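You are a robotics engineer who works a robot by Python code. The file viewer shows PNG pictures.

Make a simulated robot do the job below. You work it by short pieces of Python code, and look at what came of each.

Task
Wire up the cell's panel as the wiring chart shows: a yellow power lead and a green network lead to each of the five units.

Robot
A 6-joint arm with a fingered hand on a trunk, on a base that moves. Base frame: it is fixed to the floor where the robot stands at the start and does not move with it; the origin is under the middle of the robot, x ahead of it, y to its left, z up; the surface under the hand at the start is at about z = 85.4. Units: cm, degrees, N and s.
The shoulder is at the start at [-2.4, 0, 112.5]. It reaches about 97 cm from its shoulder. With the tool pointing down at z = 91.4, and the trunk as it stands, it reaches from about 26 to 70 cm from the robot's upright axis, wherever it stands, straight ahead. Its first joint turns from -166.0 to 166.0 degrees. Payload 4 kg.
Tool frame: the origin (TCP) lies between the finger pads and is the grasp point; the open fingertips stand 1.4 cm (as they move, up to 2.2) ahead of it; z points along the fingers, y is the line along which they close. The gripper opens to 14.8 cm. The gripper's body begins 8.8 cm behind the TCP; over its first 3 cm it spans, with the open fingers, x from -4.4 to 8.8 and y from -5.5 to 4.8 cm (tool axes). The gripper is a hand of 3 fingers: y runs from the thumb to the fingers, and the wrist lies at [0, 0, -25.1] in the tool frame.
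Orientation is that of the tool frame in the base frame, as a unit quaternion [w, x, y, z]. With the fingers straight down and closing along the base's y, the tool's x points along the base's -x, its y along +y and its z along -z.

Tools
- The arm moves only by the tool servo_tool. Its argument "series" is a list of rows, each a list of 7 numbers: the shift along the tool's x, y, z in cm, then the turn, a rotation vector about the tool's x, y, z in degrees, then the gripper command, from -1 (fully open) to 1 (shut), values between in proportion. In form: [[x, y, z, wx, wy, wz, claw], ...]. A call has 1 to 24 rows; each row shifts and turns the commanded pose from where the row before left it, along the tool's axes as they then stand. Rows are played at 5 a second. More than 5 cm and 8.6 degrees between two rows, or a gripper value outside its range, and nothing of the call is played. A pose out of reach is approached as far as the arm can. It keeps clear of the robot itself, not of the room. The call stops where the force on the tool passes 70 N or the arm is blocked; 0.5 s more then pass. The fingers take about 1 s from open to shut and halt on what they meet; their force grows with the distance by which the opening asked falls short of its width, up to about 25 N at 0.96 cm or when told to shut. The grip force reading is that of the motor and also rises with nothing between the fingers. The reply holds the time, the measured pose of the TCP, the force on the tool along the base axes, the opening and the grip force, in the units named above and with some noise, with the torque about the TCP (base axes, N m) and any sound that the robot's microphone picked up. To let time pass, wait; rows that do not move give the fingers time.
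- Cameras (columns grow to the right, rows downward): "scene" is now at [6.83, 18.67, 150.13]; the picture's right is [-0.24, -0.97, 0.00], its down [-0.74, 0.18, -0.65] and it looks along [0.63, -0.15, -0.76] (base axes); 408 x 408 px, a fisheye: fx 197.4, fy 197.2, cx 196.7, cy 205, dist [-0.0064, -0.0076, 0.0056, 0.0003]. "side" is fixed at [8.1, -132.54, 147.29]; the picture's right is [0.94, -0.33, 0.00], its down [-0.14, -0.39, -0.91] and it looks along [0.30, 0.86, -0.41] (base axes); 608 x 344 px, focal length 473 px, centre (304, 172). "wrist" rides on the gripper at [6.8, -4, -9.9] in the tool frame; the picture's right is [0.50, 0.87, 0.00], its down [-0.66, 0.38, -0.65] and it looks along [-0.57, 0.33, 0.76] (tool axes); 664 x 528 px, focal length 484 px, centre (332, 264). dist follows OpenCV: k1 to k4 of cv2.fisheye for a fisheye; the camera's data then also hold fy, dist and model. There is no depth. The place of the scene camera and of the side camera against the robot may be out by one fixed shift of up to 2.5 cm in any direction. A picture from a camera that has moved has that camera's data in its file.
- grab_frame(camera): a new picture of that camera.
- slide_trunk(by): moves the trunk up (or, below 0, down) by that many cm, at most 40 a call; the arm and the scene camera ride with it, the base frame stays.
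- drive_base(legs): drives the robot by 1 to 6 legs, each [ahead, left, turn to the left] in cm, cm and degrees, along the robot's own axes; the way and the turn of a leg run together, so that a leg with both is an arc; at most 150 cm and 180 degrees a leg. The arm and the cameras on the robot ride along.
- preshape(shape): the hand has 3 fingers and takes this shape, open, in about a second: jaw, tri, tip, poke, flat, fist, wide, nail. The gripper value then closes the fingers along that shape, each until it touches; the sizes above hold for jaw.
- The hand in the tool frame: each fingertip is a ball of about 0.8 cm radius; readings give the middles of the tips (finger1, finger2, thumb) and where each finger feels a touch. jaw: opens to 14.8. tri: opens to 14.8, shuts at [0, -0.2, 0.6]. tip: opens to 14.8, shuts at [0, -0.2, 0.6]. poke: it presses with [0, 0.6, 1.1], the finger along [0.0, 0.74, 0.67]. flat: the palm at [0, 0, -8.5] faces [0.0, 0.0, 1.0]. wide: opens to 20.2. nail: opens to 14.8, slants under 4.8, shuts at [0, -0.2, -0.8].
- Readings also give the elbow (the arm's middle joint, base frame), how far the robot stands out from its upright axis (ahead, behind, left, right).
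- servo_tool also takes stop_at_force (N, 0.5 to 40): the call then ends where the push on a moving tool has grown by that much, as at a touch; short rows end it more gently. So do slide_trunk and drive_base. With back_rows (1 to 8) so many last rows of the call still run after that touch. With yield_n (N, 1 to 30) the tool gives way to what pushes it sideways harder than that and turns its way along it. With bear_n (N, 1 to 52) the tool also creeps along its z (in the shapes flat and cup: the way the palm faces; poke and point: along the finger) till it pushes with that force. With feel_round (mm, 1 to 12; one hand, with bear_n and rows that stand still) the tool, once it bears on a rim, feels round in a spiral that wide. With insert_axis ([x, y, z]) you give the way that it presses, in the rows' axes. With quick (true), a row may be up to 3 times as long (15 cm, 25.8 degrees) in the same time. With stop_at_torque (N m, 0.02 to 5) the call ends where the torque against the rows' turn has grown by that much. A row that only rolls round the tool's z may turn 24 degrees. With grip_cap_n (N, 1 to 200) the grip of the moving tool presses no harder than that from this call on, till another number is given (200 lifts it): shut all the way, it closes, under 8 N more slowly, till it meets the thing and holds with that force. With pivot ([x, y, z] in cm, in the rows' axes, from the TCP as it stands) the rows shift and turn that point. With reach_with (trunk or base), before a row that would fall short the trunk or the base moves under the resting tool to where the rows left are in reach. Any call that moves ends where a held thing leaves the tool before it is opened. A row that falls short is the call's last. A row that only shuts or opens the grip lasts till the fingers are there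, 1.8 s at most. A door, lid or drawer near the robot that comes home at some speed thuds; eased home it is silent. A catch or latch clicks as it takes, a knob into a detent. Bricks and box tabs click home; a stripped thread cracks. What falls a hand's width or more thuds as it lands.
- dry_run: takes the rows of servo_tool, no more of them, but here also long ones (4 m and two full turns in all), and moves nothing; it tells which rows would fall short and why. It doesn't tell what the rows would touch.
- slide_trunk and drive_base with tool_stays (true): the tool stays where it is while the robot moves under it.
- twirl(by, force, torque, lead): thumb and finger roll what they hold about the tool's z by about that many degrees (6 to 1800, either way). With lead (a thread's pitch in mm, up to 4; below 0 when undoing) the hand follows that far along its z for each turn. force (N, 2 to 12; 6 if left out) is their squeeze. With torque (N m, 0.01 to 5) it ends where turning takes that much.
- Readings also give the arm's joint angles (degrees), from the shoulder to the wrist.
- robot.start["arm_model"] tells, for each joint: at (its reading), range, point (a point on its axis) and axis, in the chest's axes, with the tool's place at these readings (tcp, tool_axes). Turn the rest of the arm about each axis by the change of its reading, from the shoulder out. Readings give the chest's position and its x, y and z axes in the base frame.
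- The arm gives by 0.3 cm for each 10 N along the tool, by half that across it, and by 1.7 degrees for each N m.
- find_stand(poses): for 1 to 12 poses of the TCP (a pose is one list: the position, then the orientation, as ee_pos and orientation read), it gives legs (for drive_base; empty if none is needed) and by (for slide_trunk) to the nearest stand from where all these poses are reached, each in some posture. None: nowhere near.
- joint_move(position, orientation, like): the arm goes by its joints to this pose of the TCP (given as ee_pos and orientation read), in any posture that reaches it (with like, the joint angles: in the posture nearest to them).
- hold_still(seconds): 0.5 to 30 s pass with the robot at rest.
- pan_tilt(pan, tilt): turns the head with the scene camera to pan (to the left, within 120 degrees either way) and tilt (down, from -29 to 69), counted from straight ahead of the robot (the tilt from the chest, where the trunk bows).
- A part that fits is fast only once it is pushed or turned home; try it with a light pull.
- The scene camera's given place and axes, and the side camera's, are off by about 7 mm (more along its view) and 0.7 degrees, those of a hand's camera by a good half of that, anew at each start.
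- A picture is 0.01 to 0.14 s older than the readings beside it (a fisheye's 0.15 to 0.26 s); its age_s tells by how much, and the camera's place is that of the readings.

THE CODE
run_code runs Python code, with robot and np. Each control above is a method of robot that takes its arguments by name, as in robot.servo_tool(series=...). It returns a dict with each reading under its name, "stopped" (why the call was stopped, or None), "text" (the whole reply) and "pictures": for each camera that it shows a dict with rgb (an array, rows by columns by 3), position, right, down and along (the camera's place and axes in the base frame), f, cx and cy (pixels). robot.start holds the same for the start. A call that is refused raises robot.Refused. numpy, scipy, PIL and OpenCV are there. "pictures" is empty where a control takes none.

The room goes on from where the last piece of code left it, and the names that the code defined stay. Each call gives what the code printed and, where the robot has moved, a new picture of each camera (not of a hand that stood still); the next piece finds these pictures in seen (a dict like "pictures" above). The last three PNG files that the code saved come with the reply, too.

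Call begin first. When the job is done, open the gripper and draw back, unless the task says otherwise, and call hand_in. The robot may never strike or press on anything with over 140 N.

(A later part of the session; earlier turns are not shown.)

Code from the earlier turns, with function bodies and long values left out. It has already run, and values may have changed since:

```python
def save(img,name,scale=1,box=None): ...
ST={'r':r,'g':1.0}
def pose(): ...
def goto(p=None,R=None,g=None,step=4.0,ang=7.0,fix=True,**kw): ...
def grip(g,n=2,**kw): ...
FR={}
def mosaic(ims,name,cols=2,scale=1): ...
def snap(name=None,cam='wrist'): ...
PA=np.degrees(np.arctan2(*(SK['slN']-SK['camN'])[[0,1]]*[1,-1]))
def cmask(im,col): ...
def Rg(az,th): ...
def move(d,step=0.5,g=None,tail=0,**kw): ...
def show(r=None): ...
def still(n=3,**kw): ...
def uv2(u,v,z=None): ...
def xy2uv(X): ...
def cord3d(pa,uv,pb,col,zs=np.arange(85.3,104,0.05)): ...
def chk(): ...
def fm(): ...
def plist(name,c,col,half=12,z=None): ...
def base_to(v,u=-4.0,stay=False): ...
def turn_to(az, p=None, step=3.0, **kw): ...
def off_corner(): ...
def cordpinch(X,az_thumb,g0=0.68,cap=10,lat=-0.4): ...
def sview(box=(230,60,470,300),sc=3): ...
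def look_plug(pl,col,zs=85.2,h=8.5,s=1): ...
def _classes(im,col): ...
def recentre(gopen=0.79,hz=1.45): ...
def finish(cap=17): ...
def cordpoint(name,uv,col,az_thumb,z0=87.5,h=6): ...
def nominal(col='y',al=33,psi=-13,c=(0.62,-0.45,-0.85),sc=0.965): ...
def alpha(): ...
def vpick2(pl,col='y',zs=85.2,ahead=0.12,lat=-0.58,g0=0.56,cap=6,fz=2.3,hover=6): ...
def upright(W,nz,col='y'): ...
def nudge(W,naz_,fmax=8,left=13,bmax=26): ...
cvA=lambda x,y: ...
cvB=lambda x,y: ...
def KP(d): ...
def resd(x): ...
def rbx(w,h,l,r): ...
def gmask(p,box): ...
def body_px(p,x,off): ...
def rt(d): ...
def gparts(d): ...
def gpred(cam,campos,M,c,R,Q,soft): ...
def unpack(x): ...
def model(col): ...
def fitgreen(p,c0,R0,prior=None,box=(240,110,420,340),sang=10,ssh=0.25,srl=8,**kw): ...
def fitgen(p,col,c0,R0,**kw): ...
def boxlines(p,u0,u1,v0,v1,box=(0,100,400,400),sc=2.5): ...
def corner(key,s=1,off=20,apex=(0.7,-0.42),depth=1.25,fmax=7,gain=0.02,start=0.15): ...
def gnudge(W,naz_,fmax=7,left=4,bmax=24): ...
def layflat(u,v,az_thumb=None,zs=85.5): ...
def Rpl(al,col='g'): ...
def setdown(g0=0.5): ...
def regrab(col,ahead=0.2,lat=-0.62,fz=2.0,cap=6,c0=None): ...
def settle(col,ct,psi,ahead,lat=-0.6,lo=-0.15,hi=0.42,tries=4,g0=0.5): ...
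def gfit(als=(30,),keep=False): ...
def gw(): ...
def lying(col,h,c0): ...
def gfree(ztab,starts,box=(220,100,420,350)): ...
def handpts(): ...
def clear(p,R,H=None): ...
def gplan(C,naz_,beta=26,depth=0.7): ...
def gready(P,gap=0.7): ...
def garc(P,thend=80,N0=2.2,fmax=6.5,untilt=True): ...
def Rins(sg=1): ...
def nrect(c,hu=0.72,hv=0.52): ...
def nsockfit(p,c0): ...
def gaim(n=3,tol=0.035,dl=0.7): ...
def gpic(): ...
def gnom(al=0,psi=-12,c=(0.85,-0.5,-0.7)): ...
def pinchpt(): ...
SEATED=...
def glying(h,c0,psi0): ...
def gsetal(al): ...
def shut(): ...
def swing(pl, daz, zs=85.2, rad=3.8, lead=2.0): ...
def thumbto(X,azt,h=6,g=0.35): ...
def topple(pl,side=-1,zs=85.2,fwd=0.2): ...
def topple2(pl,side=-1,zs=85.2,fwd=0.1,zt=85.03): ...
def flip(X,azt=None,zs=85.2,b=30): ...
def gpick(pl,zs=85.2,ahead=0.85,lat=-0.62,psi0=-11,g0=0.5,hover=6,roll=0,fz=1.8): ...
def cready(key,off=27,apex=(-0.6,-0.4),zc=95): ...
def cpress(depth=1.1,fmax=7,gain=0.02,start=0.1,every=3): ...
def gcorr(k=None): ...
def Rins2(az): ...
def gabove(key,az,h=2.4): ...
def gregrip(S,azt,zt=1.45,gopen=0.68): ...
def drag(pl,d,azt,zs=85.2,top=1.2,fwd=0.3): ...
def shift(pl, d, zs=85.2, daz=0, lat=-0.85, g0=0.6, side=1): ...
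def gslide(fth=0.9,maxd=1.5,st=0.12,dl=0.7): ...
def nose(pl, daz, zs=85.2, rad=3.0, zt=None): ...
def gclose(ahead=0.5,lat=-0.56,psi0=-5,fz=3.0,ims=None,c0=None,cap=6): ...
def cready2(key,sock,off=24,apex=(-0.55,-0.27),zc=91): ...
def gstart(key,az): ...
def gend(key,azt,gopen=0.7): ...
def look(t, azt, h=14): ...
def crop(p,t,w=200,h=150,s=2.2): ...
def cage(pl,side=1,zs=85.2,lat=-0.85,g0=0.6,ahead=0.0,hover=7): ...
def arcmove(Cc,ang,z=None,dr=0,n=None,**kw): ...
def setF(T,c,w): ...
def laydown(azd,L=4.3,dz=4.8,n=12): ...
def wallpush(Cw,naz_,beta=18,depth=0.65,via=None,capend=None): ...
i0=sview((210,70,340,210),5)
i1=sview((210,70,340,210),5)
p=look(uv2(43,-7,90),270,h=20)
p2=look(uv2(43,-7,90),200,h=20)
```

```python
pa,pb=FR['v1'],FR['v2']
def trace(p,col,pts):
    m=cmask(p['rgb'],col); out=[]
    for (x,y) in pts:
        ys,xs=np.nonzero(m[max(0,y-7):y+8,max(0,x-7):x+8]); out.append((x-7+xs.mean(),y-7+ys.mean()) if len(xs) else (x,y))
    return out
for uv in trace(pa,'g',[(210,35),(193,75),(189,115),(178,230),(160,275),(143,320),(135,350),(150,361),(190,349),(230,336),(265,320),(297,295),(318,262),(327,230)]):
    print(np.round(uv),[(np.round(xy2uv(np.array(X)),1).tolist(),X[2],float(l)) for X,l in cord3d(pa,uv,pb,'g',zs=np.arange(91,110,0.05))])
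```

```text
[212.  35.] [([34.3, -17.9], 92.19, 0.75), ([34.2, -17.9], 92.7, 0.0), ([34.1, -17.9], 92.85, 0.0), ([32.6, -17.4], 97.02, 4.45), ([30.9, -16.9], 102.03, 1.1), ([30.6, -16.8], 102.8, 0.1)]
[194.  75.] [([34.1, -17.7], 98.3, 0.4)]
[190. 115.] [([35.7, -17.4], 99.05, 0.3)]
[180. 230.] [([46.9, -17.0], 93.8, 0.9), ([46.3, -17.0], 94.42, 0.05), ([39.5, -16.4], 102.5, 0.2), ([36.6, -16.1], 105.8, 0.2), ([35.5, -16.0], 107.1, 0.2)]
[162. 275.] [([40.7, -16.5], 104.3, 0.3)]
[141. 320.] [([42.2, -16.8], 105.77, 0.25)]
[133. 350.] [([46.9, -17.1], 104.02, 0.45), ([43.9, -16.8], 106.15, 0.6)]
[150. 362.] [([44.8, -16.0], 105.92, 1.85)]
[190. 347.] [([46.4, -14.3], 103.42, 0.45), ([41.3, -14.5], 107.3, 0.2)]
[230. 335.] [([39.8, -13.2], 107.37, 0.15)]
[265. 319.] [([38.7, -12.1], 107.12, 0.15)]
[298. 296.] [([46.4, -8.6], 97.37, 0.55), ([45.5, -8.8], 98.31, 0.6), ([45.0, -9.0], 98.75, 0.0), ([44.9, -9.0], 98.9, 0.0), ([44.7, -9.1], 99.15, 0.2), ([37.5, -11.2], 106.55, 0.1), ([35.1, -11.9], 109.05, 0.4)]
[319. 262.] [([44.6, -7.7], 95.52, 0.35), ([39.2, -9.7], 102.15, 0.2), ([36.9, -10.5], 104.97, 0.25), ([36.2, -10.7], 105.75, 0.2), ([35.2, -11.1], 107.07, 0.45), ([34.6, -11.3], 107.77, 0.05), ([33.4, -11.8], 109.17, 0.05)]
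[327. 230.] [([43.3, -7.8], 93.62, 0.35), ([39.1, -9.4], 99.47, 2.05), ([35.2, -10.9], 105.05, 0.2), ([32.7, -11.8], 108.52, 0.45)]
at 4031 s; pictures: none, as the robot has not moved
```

```python
X=uv2(41.8,-16.7,105.4); move([0,0,3],1.5); grip(0.55,4); ims=cordpinch(X,PA+270,g0=0.6); ims.append(sview((230,70,330,170),5)); mosaic(ims,'a.png',3)
pc=snap()
for uv in trace(pa,'g',[(160,275),(150,300),(143,320),(137,338)]):
    print(np.round(uv),[(np.round(xy2uv(np.array(X)),1).tolist(),X[2],float(l),np.round(pose()[1].T@(np.array(X)-pose()[0]),2)) for X,l in cord3d(pa,uv,pc,'g',zs=np.arange(103,108,0.05))])
```

```text
4046.6 ee [43.48, -10.69, 105.95] F [0.02, -0.01, 0.02] w 2.95 gf 0.1 tips [[1.86, 1.06, 0.66], [-1.83, 1.1, 0.59], [0.01, -2.36, 0.58]] touch None
[162. 275.] [([40.5, -16.5], 104.47, 0.65, array([ 1.16, -0.08,  1.48]))]
[151. 300.] [([41.3, -16.6], 105.35, 0.6, array([ 0.39, -0.21,  0.6 ]))]
[141. 320.] [([41.8, -16.7], 106.07, 0.75, array([-0.15, -0.35, -0.12]))]
[134. 338.] [([42.7, -16.8], 106.37, 0.55, array([-1.06, -0.42, -0.42]))]
at 4047 s; pictures: scene, wrist, side, a.png
```

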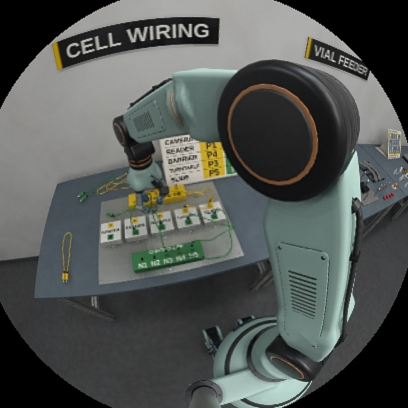

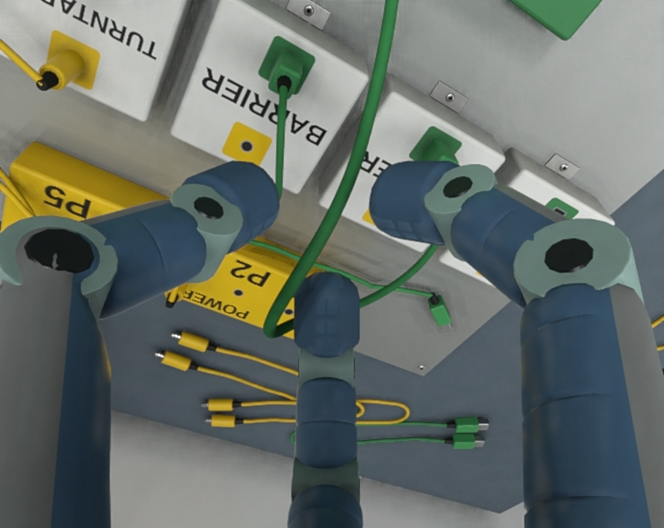

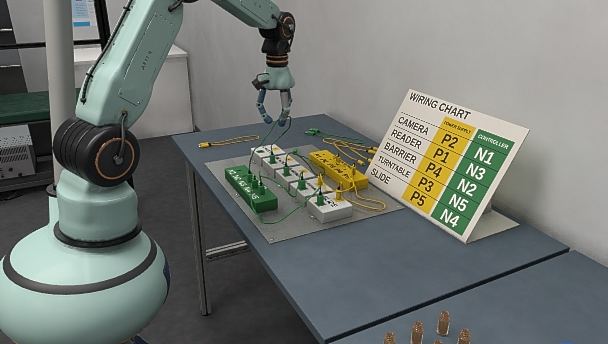

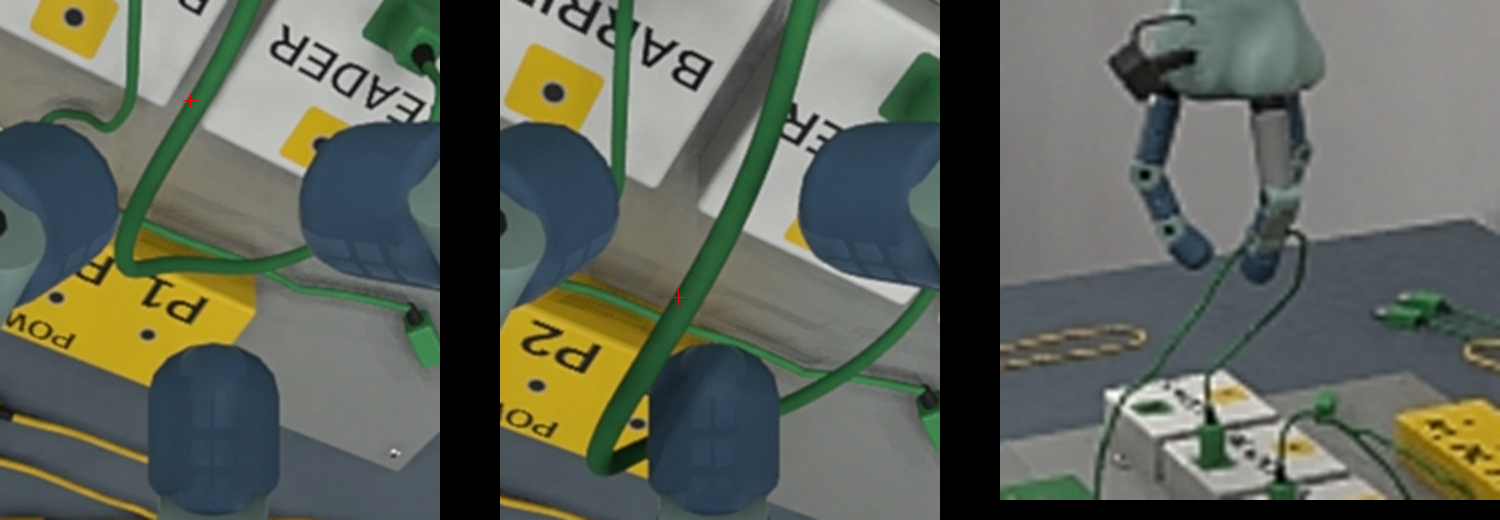

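```python
move(pose()[1]@[0.45,0,0],0.3,tail=1); grip(1.0,5,grip_cap_n=7); SV=lambda:sview((220,110,340,220),5); ims=[]
for t in [(37,-19,104),(36.5,-23,99.5),(38,-25,94.5),(38.6,-25.5,90.8)]:
    r=goto(uv2(*t),step=0.6,stop_at_force=2.5); still(2); print(np.round(fm(),1)); ims.append(SV())
    if r['stopped']: break
mosaic(ims,'a.png',3)
```

```text
[0.  0.6 0.1]
[-0.  -0.   0.2]
[-0.   0.2  0.2]
[0.1 0.  0.4]
at 4061 s; pictures: scene, wrist, side, a.png
```

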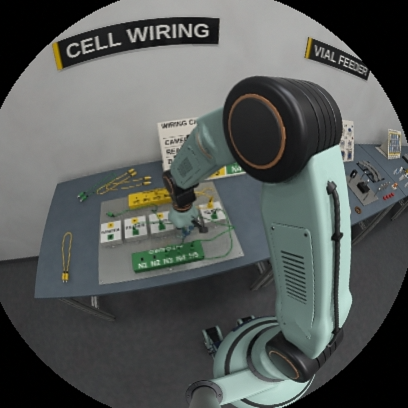

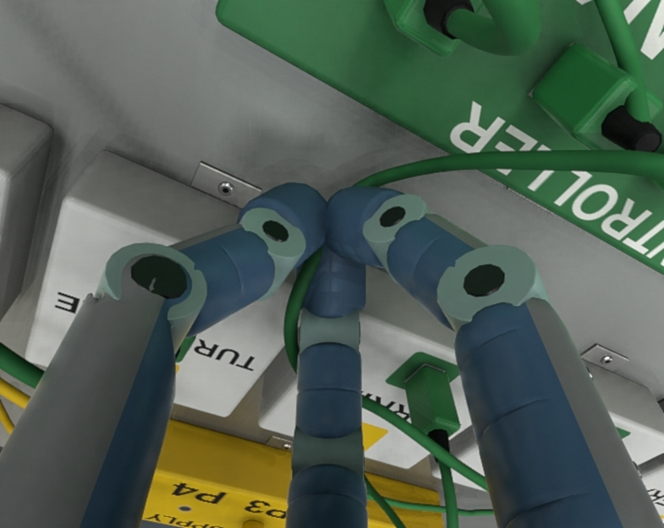

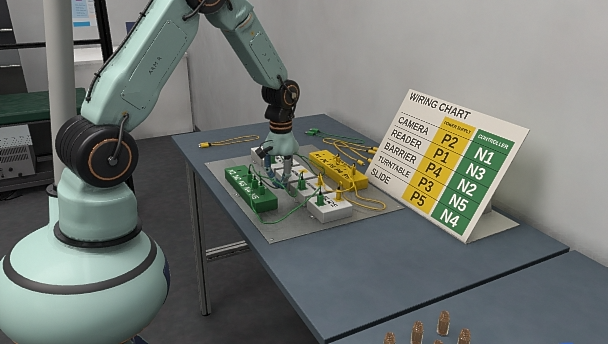

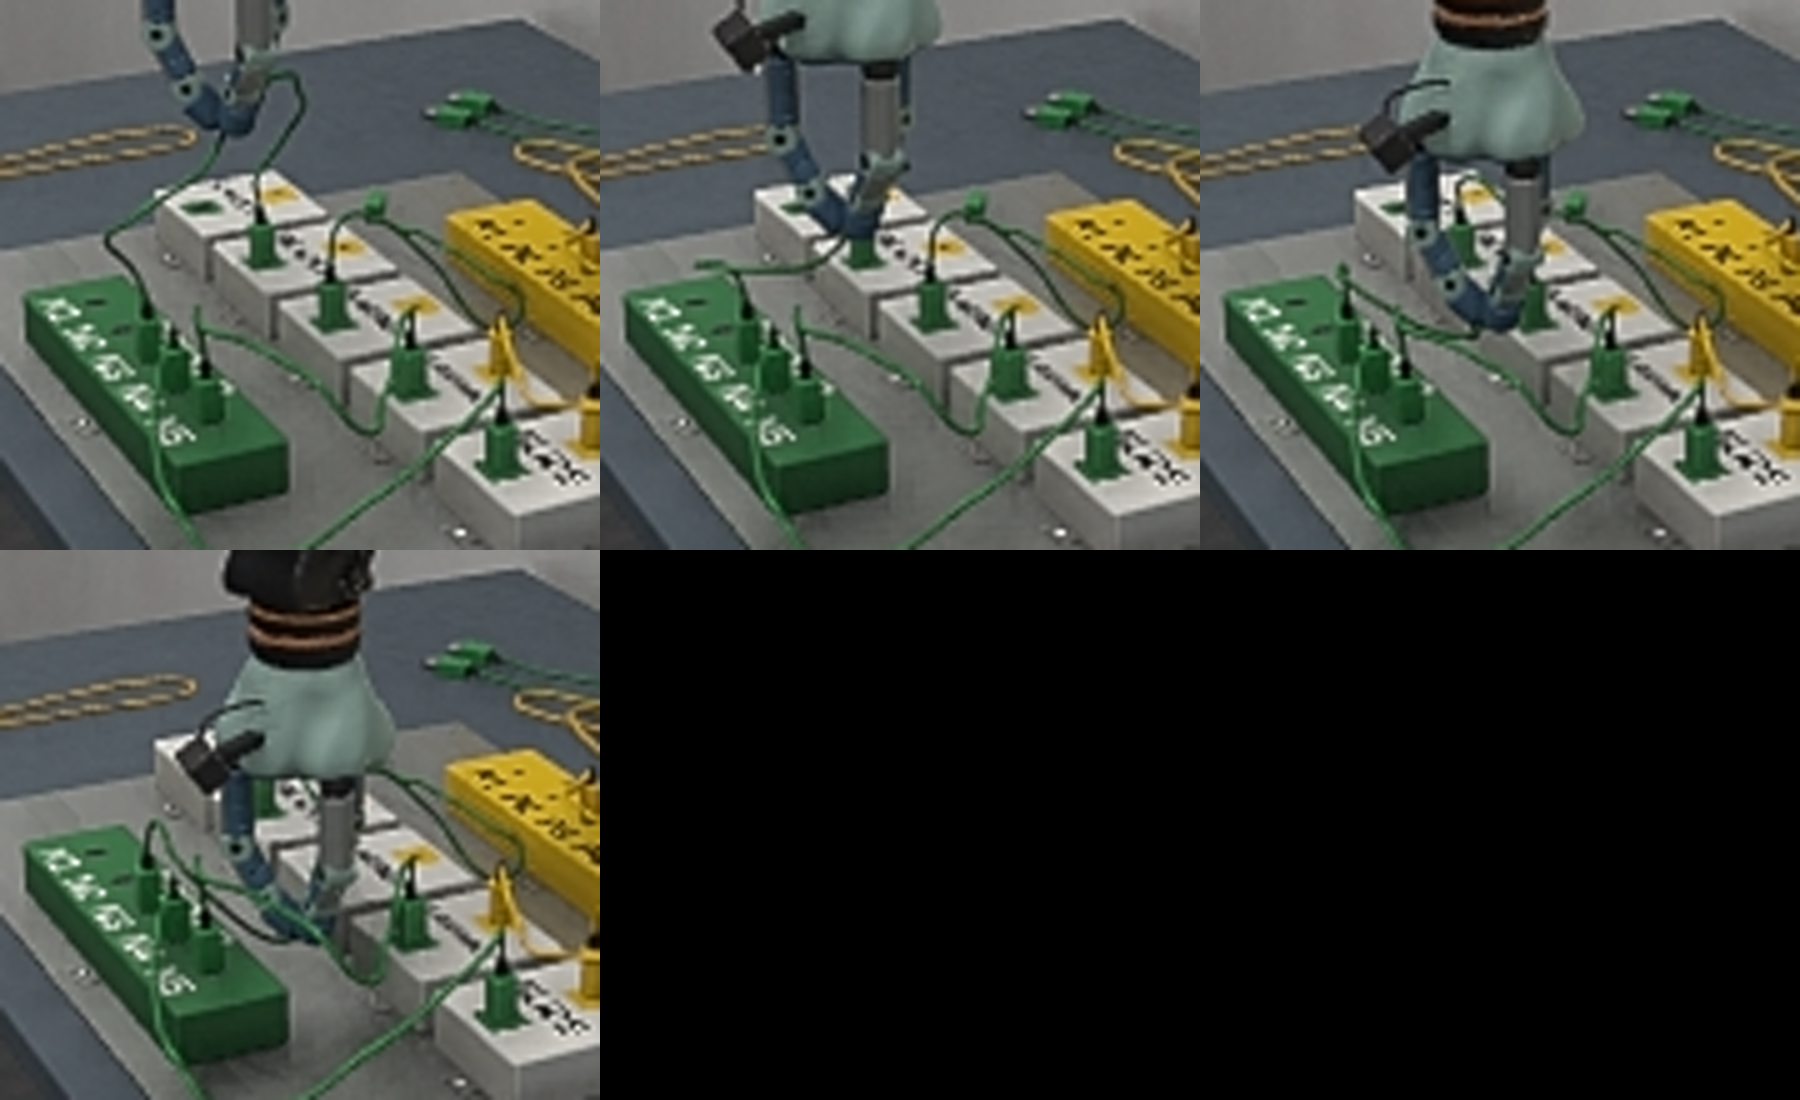

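```python
goto(uv2(38.6,-25.5,89.6),step=0.4,stop_at_force=2); still(5); grip(0.8,2); grip(0.62,4); ims=[SV()]; move([0,0,5],0.6,tail=1,stop_at_force=2); ims.append(SV()); move([0,0,12],1.2,tail=3,stop_at_force=2); ims.append(SV()); mosaic(ims,'b.png',3)
grip(0.0,4); p=look(uv2(43,-12,90),235,h=15); FR['v1']=p; save(p['rgb'],'a.png',1.6)
```

```text
at 4078 s; pictures: scene, wrist, side, b.png, a.png
```

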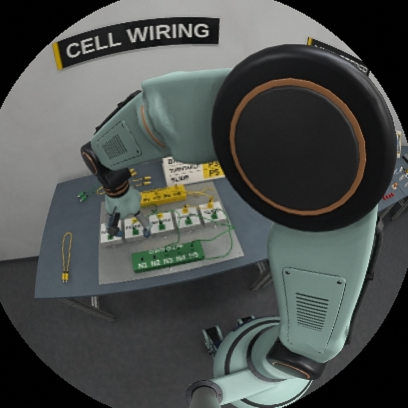

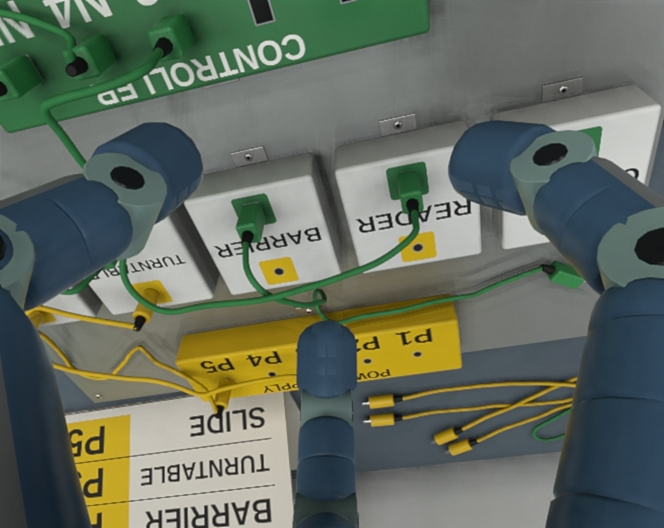

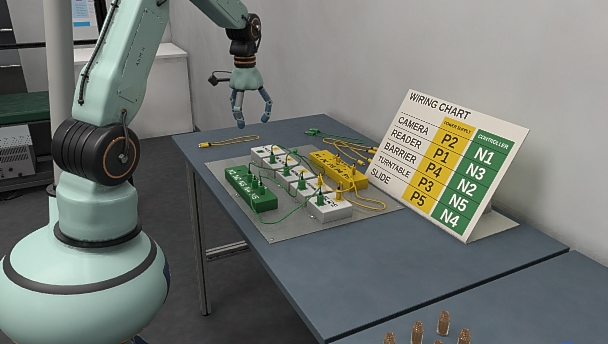

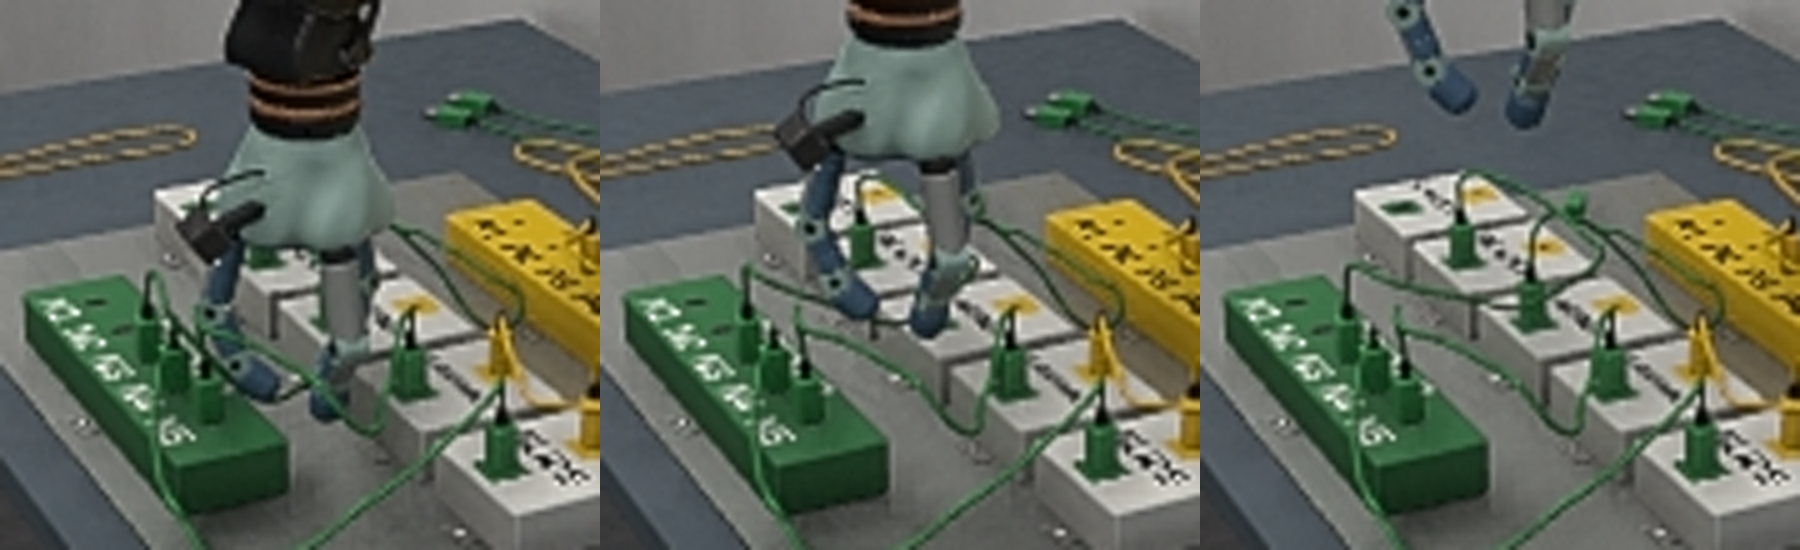

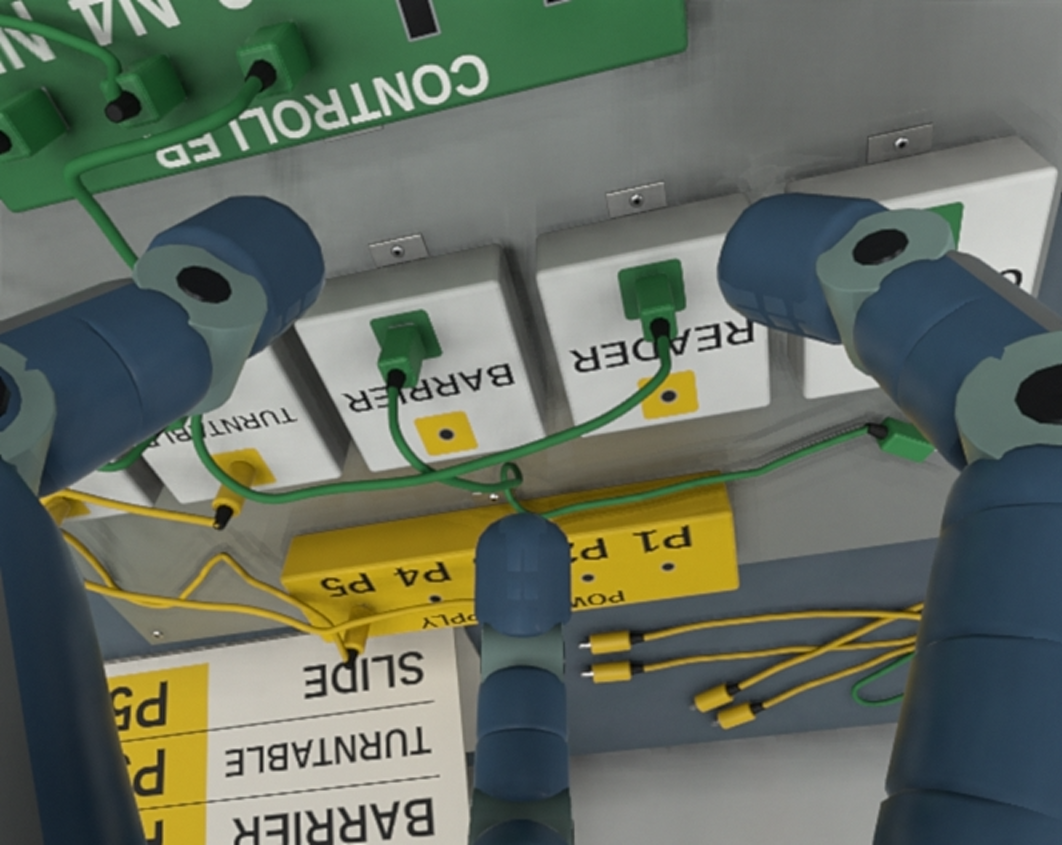

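```python
turn_to(200,uv2(45,-5,106)); base_to(-3,stay=True); p=look(uv2(57,3,86),150,h=12); G4=plist('x',uv2(57,4),'g',half=7,z=86.1); save(crop(p,uv2(57,3,86),250,200,2.2),'a.png')
```

```text
goto err 0.38896816123053973 0.3828943534362314
base None [-4.84 -2.21] 8.0 [44.79, 1.39, 105.97]
  plug [56.81  3.44] az 65.8 2.69 1.51
at 4090 s; pictures: scene, wrist, side, a.png
```

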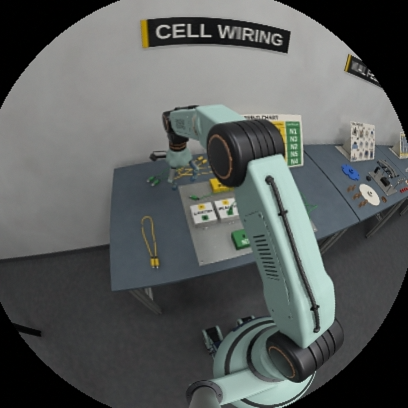

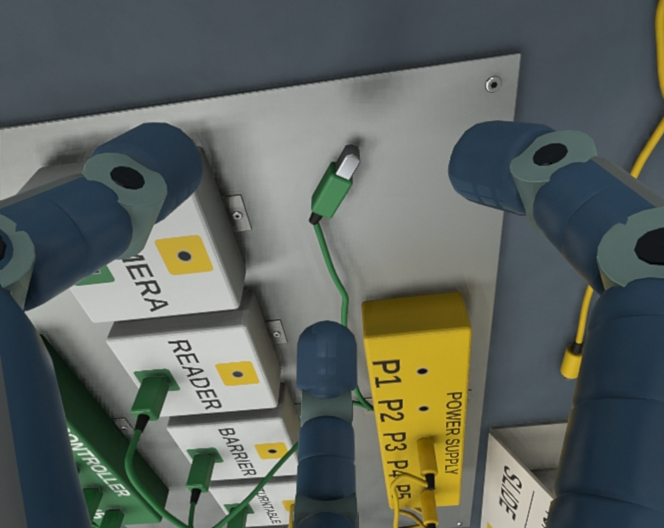

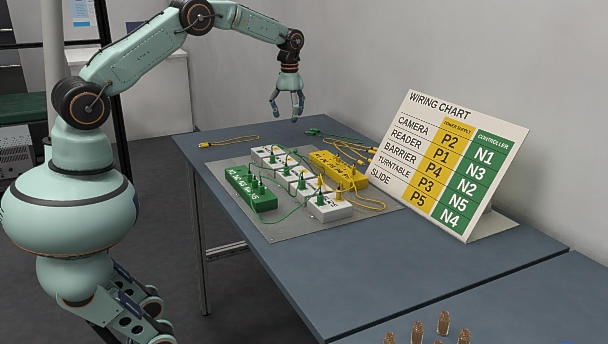

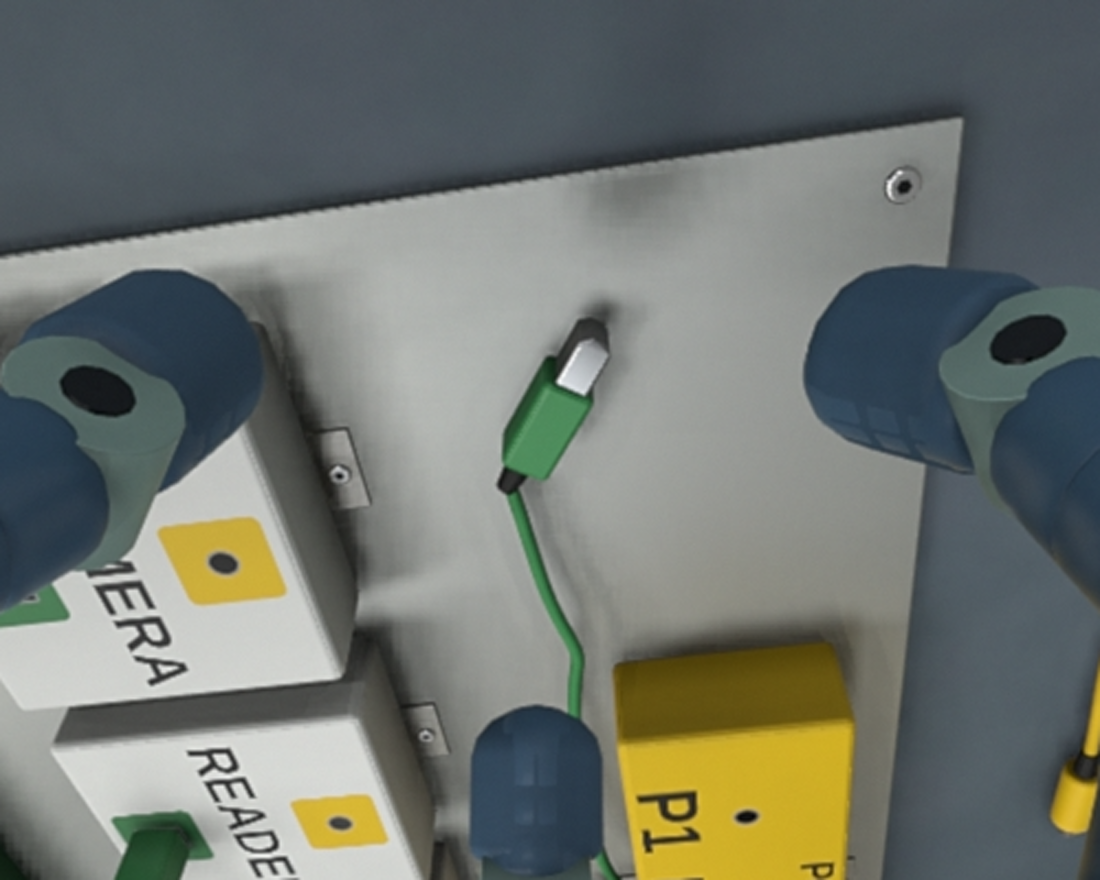

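```python
q=G4[0]; grip(0.6,4); R=Rg(q['az']+90,0); p=q['c']-R@[0.1,-0.8,0]; p[2]=86.7; print(clear(p,R), ST['r']['shape'])
d=uv2(2.6,0.2,0)-uv2(0,0,0); ims=shift(q,d,zs=85.5,lat=-0.8,daz=52); grip(0.0,4); p=look(uv2(59,3,86),200,h=11); G4=plist('x',uv2(59,4),'g',half=7,z=86.1); mosaic(ims+[p['rgb']],'a.png',4,0.72)
```

```text
(np.float64(-0.28999999999999204), 'panel') tip
4097.2 ee [56.68, 10.49, 94.05] F [0.02, 0.02, 0.12] w 2.88 gf 0.2 tips [[1.86, 1.11, 0.52], [-2.07, 1.1, 0.52], [-0.02, -2.32, 0.62]] touch None
goto err 0.34147946638453397 0.30566640932633893
touch True 0.10999999999999943 [None, [-1.89, 1.05, 1.53], [0.17, -2.52, 1.48]]
STOPPED: stopped in row 2: the held thing left the tool; the commanded pose is now the measured one
  plug [58.9   3.02] az -82.2 2.85 1.83
at 4121 s; pictures: scene, wrist, side, a.png
```

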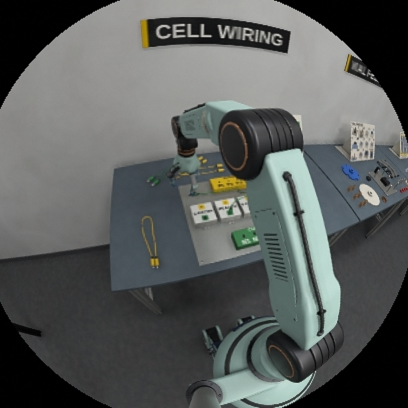

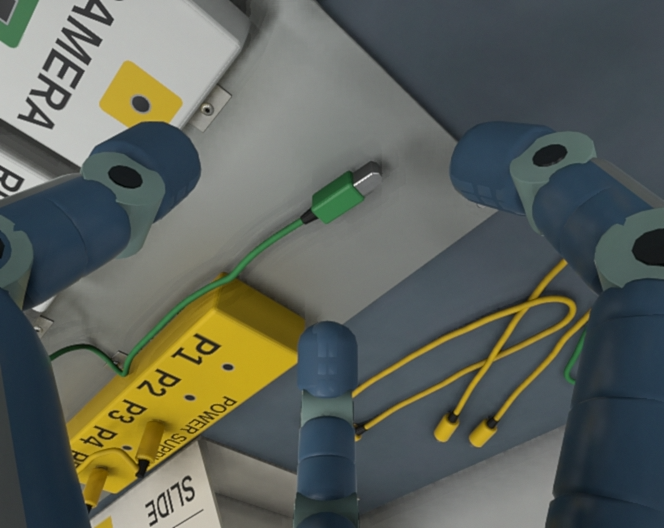

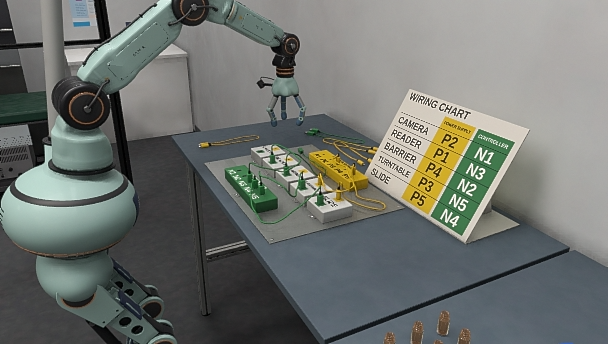

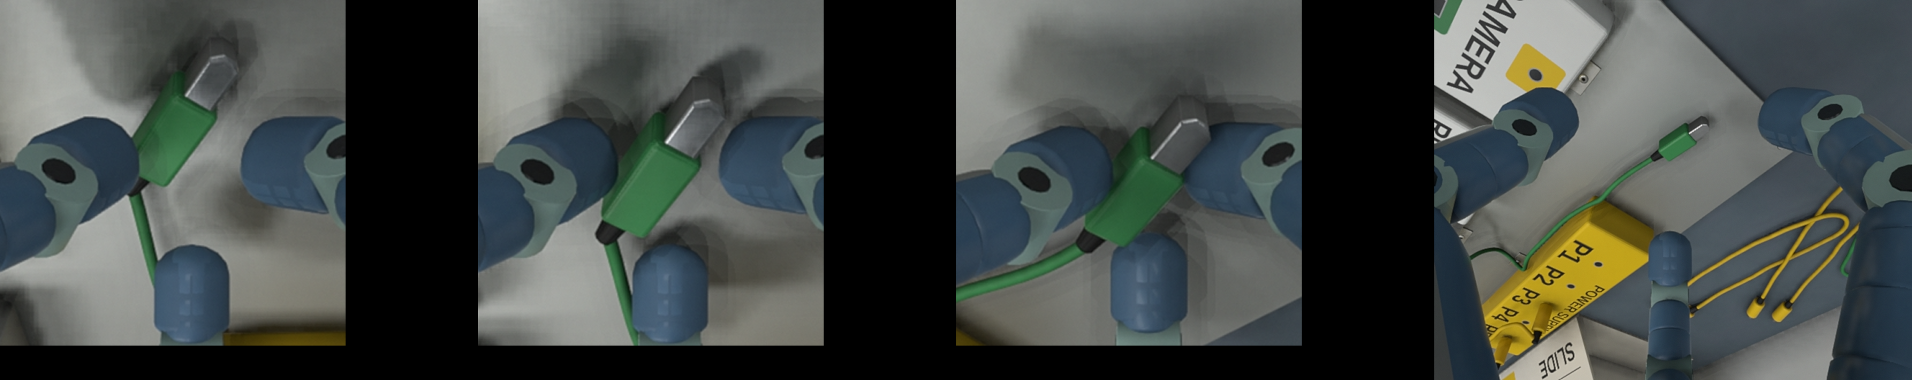

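```python
pl=dict(c=G4[0]['c'],az=90.0); q=look_plug(pl,'g',85.65); save(FR['lk']['rgb'],'a.png'); R=Rg(q['az']+85,0); p=q['c']-R@[0.48,-0.56,0]; p[2]=85.5; H=handpts(); H[:,3]=np.where(H[:,2]>-1.5,0,H[:,3]); print(clear(p+[0,0,0.2],R,H[H[:,2]<-1.5]))
gpick(q,zs=85.65,ahead=0.48,lat=-0.5,psi0=-5,g0=0.56,fz=3.0,roll=90)
```

```text
plug [58.95  3.09] az 89.9 2.64 1.5 moved [0.04 0.08]
(np.float64(0.75), 'panel')
touch at 85.34 [None, None, [-0.05, -2.13, -0.05]]
lying c [ 0.68 -0.54 -0.5 ] psi -3.3 k 1.026 rms 0.15 roll 90
lying c [ 0.48 -0.56 -0.5 ] psi -3.5 k 1.023 rms 0.13 roll 90
4143.7 ee [58.31, 10.76, 85.27] F [-0.19, -0.29, 2.54] w 1.65 gf 4.0 tips [[1.25, 0.84, -0.88], [-1.24, 0.66, -0.92], [0.02, -1.7, -0.91]] touch [[1.06, 0.13, -0.49], [-1.0, 0.2, -0.89], [0.15, -1.14, -0.74]]
4145.3 ee [58.37, 10.63, 85.91] F [-0.18, 0.4, 0.31] w 1.66 gf 4.1 tips [[1.25, 0.84, -0.88], [-1.24, 0.66, -0.92], [0.02, -1.7, -0.91]] touch [[1.11, 0.05, -0.57], [-1.08, 0.08, -0.87], [0.15, -1.14, -0.8]]
alpha 1 psi -8 yaw -7.7 rms 0.08 T [ 3.12 -0.88 -0.93] c [ 0.71 -0.55 -0.97] w [0.13 0.99 0.04]
at 4145 s; pictures: scene, wrist, side, a.png, pick.png
```

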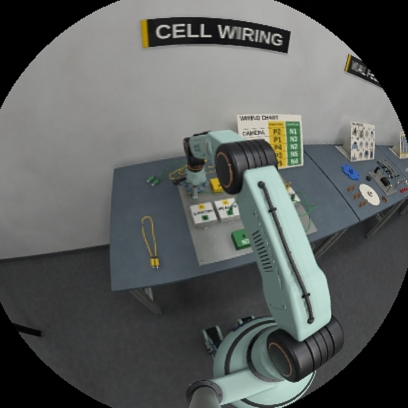

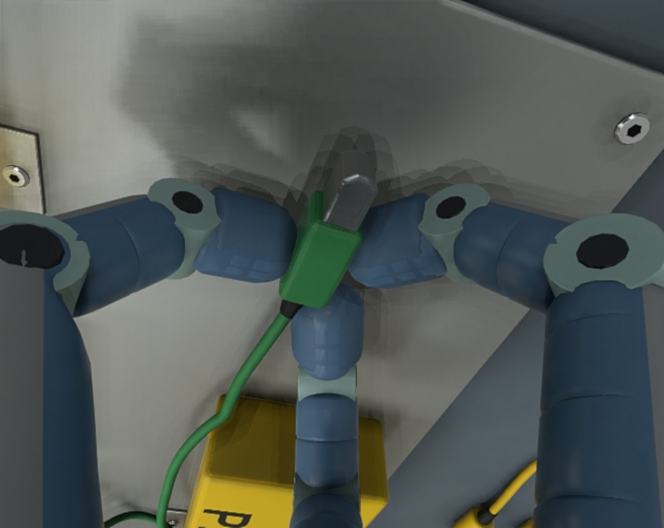

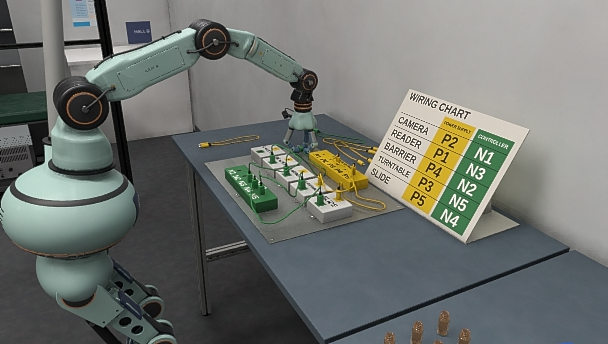

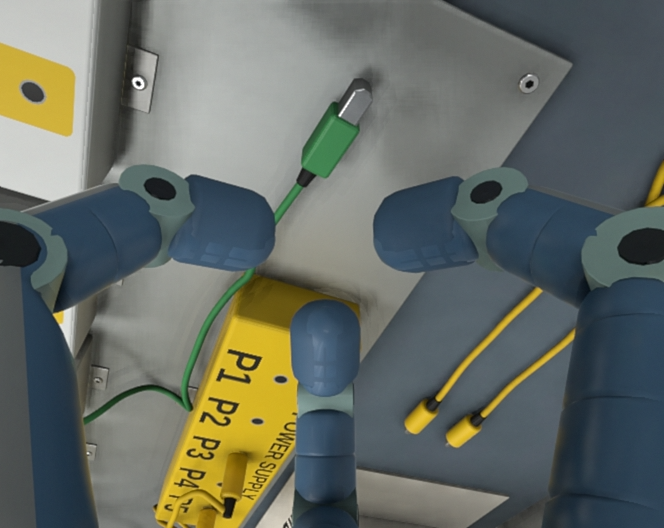

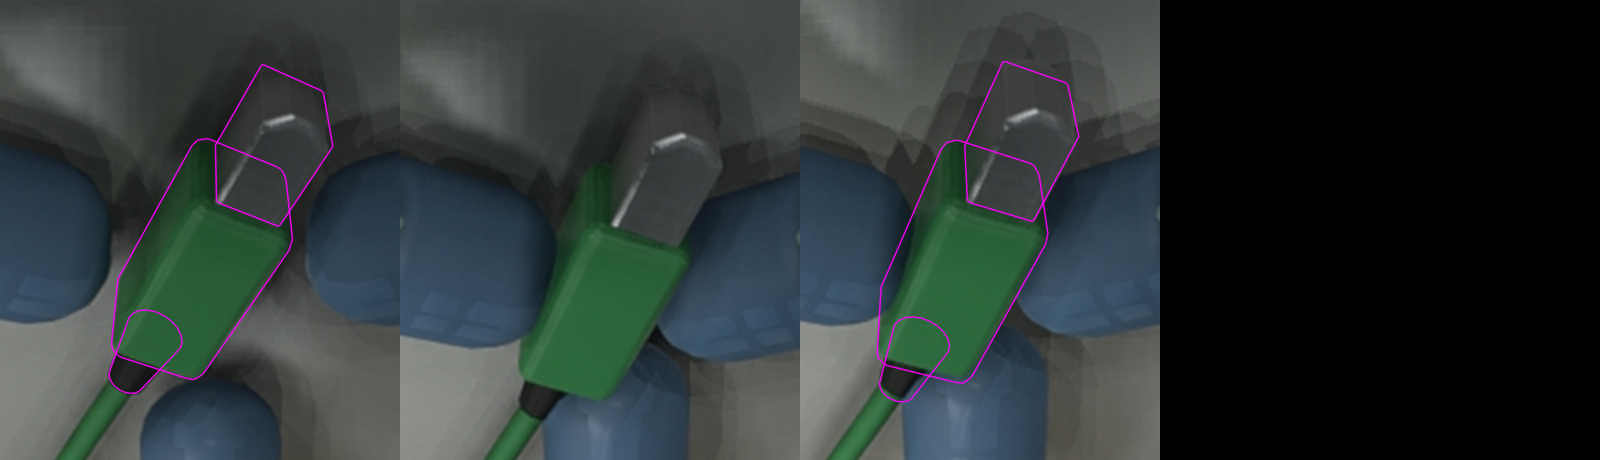

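```python
SV=lambda:sview((210,80,350,210),4.4); ims=[]; move([0,0,6],1.0); chk()
for t,az in [((56,7,98),180),((51,9,105),190),((42,9,106),210),((33,4,104),230)]:
    r=goto(uv2(*t),Rg(az,0),step=1.0,stop_at_force=2.5); still(2); print(np.round(fm(),1)); ims.append(SV()); chk()
    if r['stopped']: break
mosaic(ims+[snap()['rgb']],'a.png',3)
```

```text
[-0.2  0.2  0.2]
[-0.2  0.2 -0. ]
[ 0.1 -0.1  0.1]
goto err 0.3280171599607359 0.45528930902984854
[-0.  -0.1 -0.5]
at 4165 s; pictures: scene, wrist, side, a.png
```

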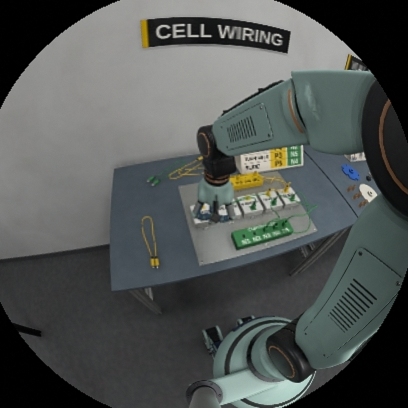

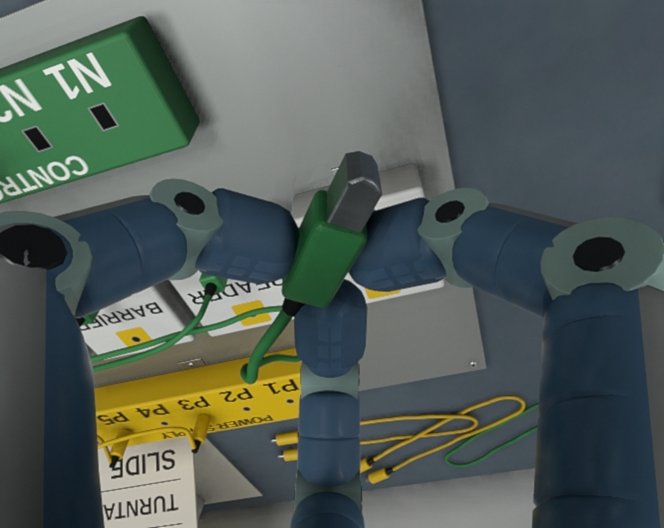

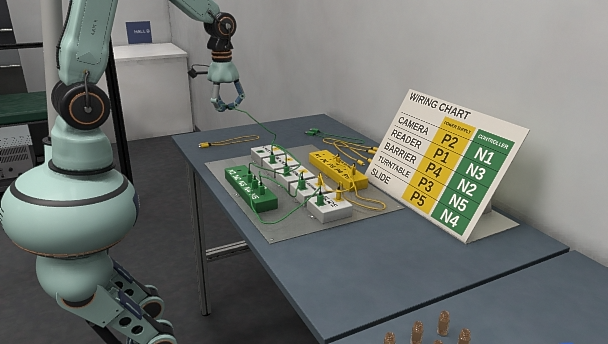

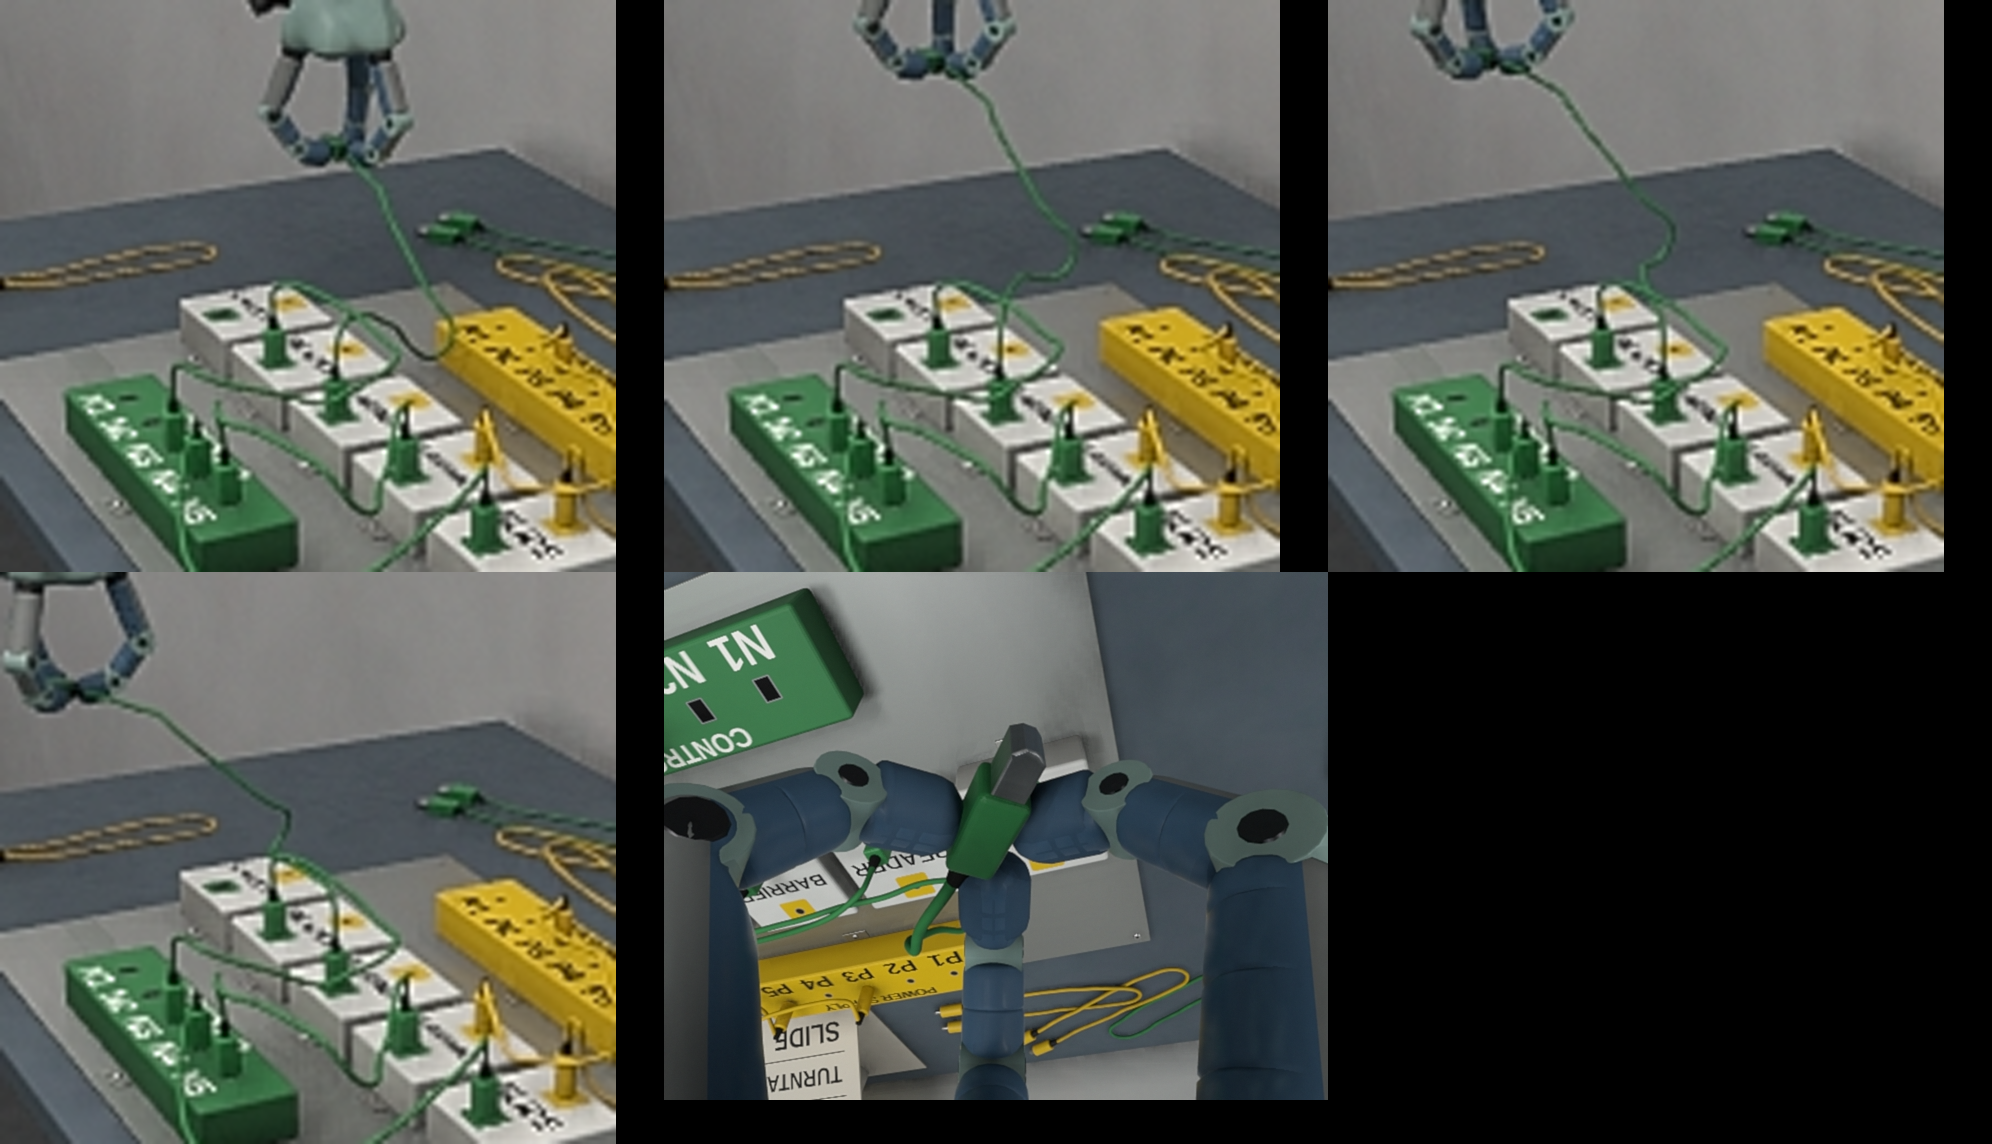

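```python
r=goto(uv2(29,-3,98),Rg(250,0),step=1.0,stop_at_force=2.5); chk(); im=cready2('CL','N1',apex=(-0.6,-0.2),off=26,zc=92); i1=snap()['rgb']; print(fm()); mosaic([im,i1,SV()],'b.png',3)
ims=cpress(0.95,gain=0.01,fmax=10); mosaic(ims,'a.png',5); off_corner(); goto(uv2(33,1,93),step=1); ims.append(gfit((15,30))); mosaic(ims,'a.png',5); show()
```

```text
[-0.6  0.  -0.3]
0.06:[ 0.1 -0.1  0.4] -0.03:[-0.  -0.3  0.8] -0.15:[-0.1 -0.2  0.2] -0.39:[-0.  -0.1  0.2] -0.44:[ 0.1  0.  -1.1] -0.64:[ 1.2  0.1 -2.3] -0.73:[ 2.3 -0.5 -1.5] -0.78:[ 0.6 -0.7 -1.4] -0.96:[-0.1 -0.9 -2.4]
[-0.73 -0.19 -0.96]
4184.8 ee [28.51, -1.22, 87.8] F [-0.1, -0.9, 2.4] w 1.59 gf 4.8 tips [[1.08, 0.82, -0.93], [-0.92, 0.71, -1.03], [0.04, -1.6, -0.89]] touch [[0.89, 0.13, -0.45], [-0.55, 0.39, -0.87], [0.25, -0.94, -0.79]]
alpha 18 psi -11 yaw -10.4 rms 0.13 T [ 3.1  -0.91 -0.08] c [ 0.83 -0.48 -0.84] w [0.18 0.98 0.02]
4189.4 ee [32.55, 5.42, 93.1] F [-0.3, 0.2, -0.4] w 1.48 gf 3.5 tips [[1.02, 0.78, -0.89], [-1.08, 0.69, -0.87], [0.04, -1.6, -0.89]] touch [[0.96, 0.16, -0.6], [-0.79, 0.21, -1.07], [0.08, -1.05, -0.87]]
at 4189 s; pictures: scene, wrist, side, b.png, a.png
```

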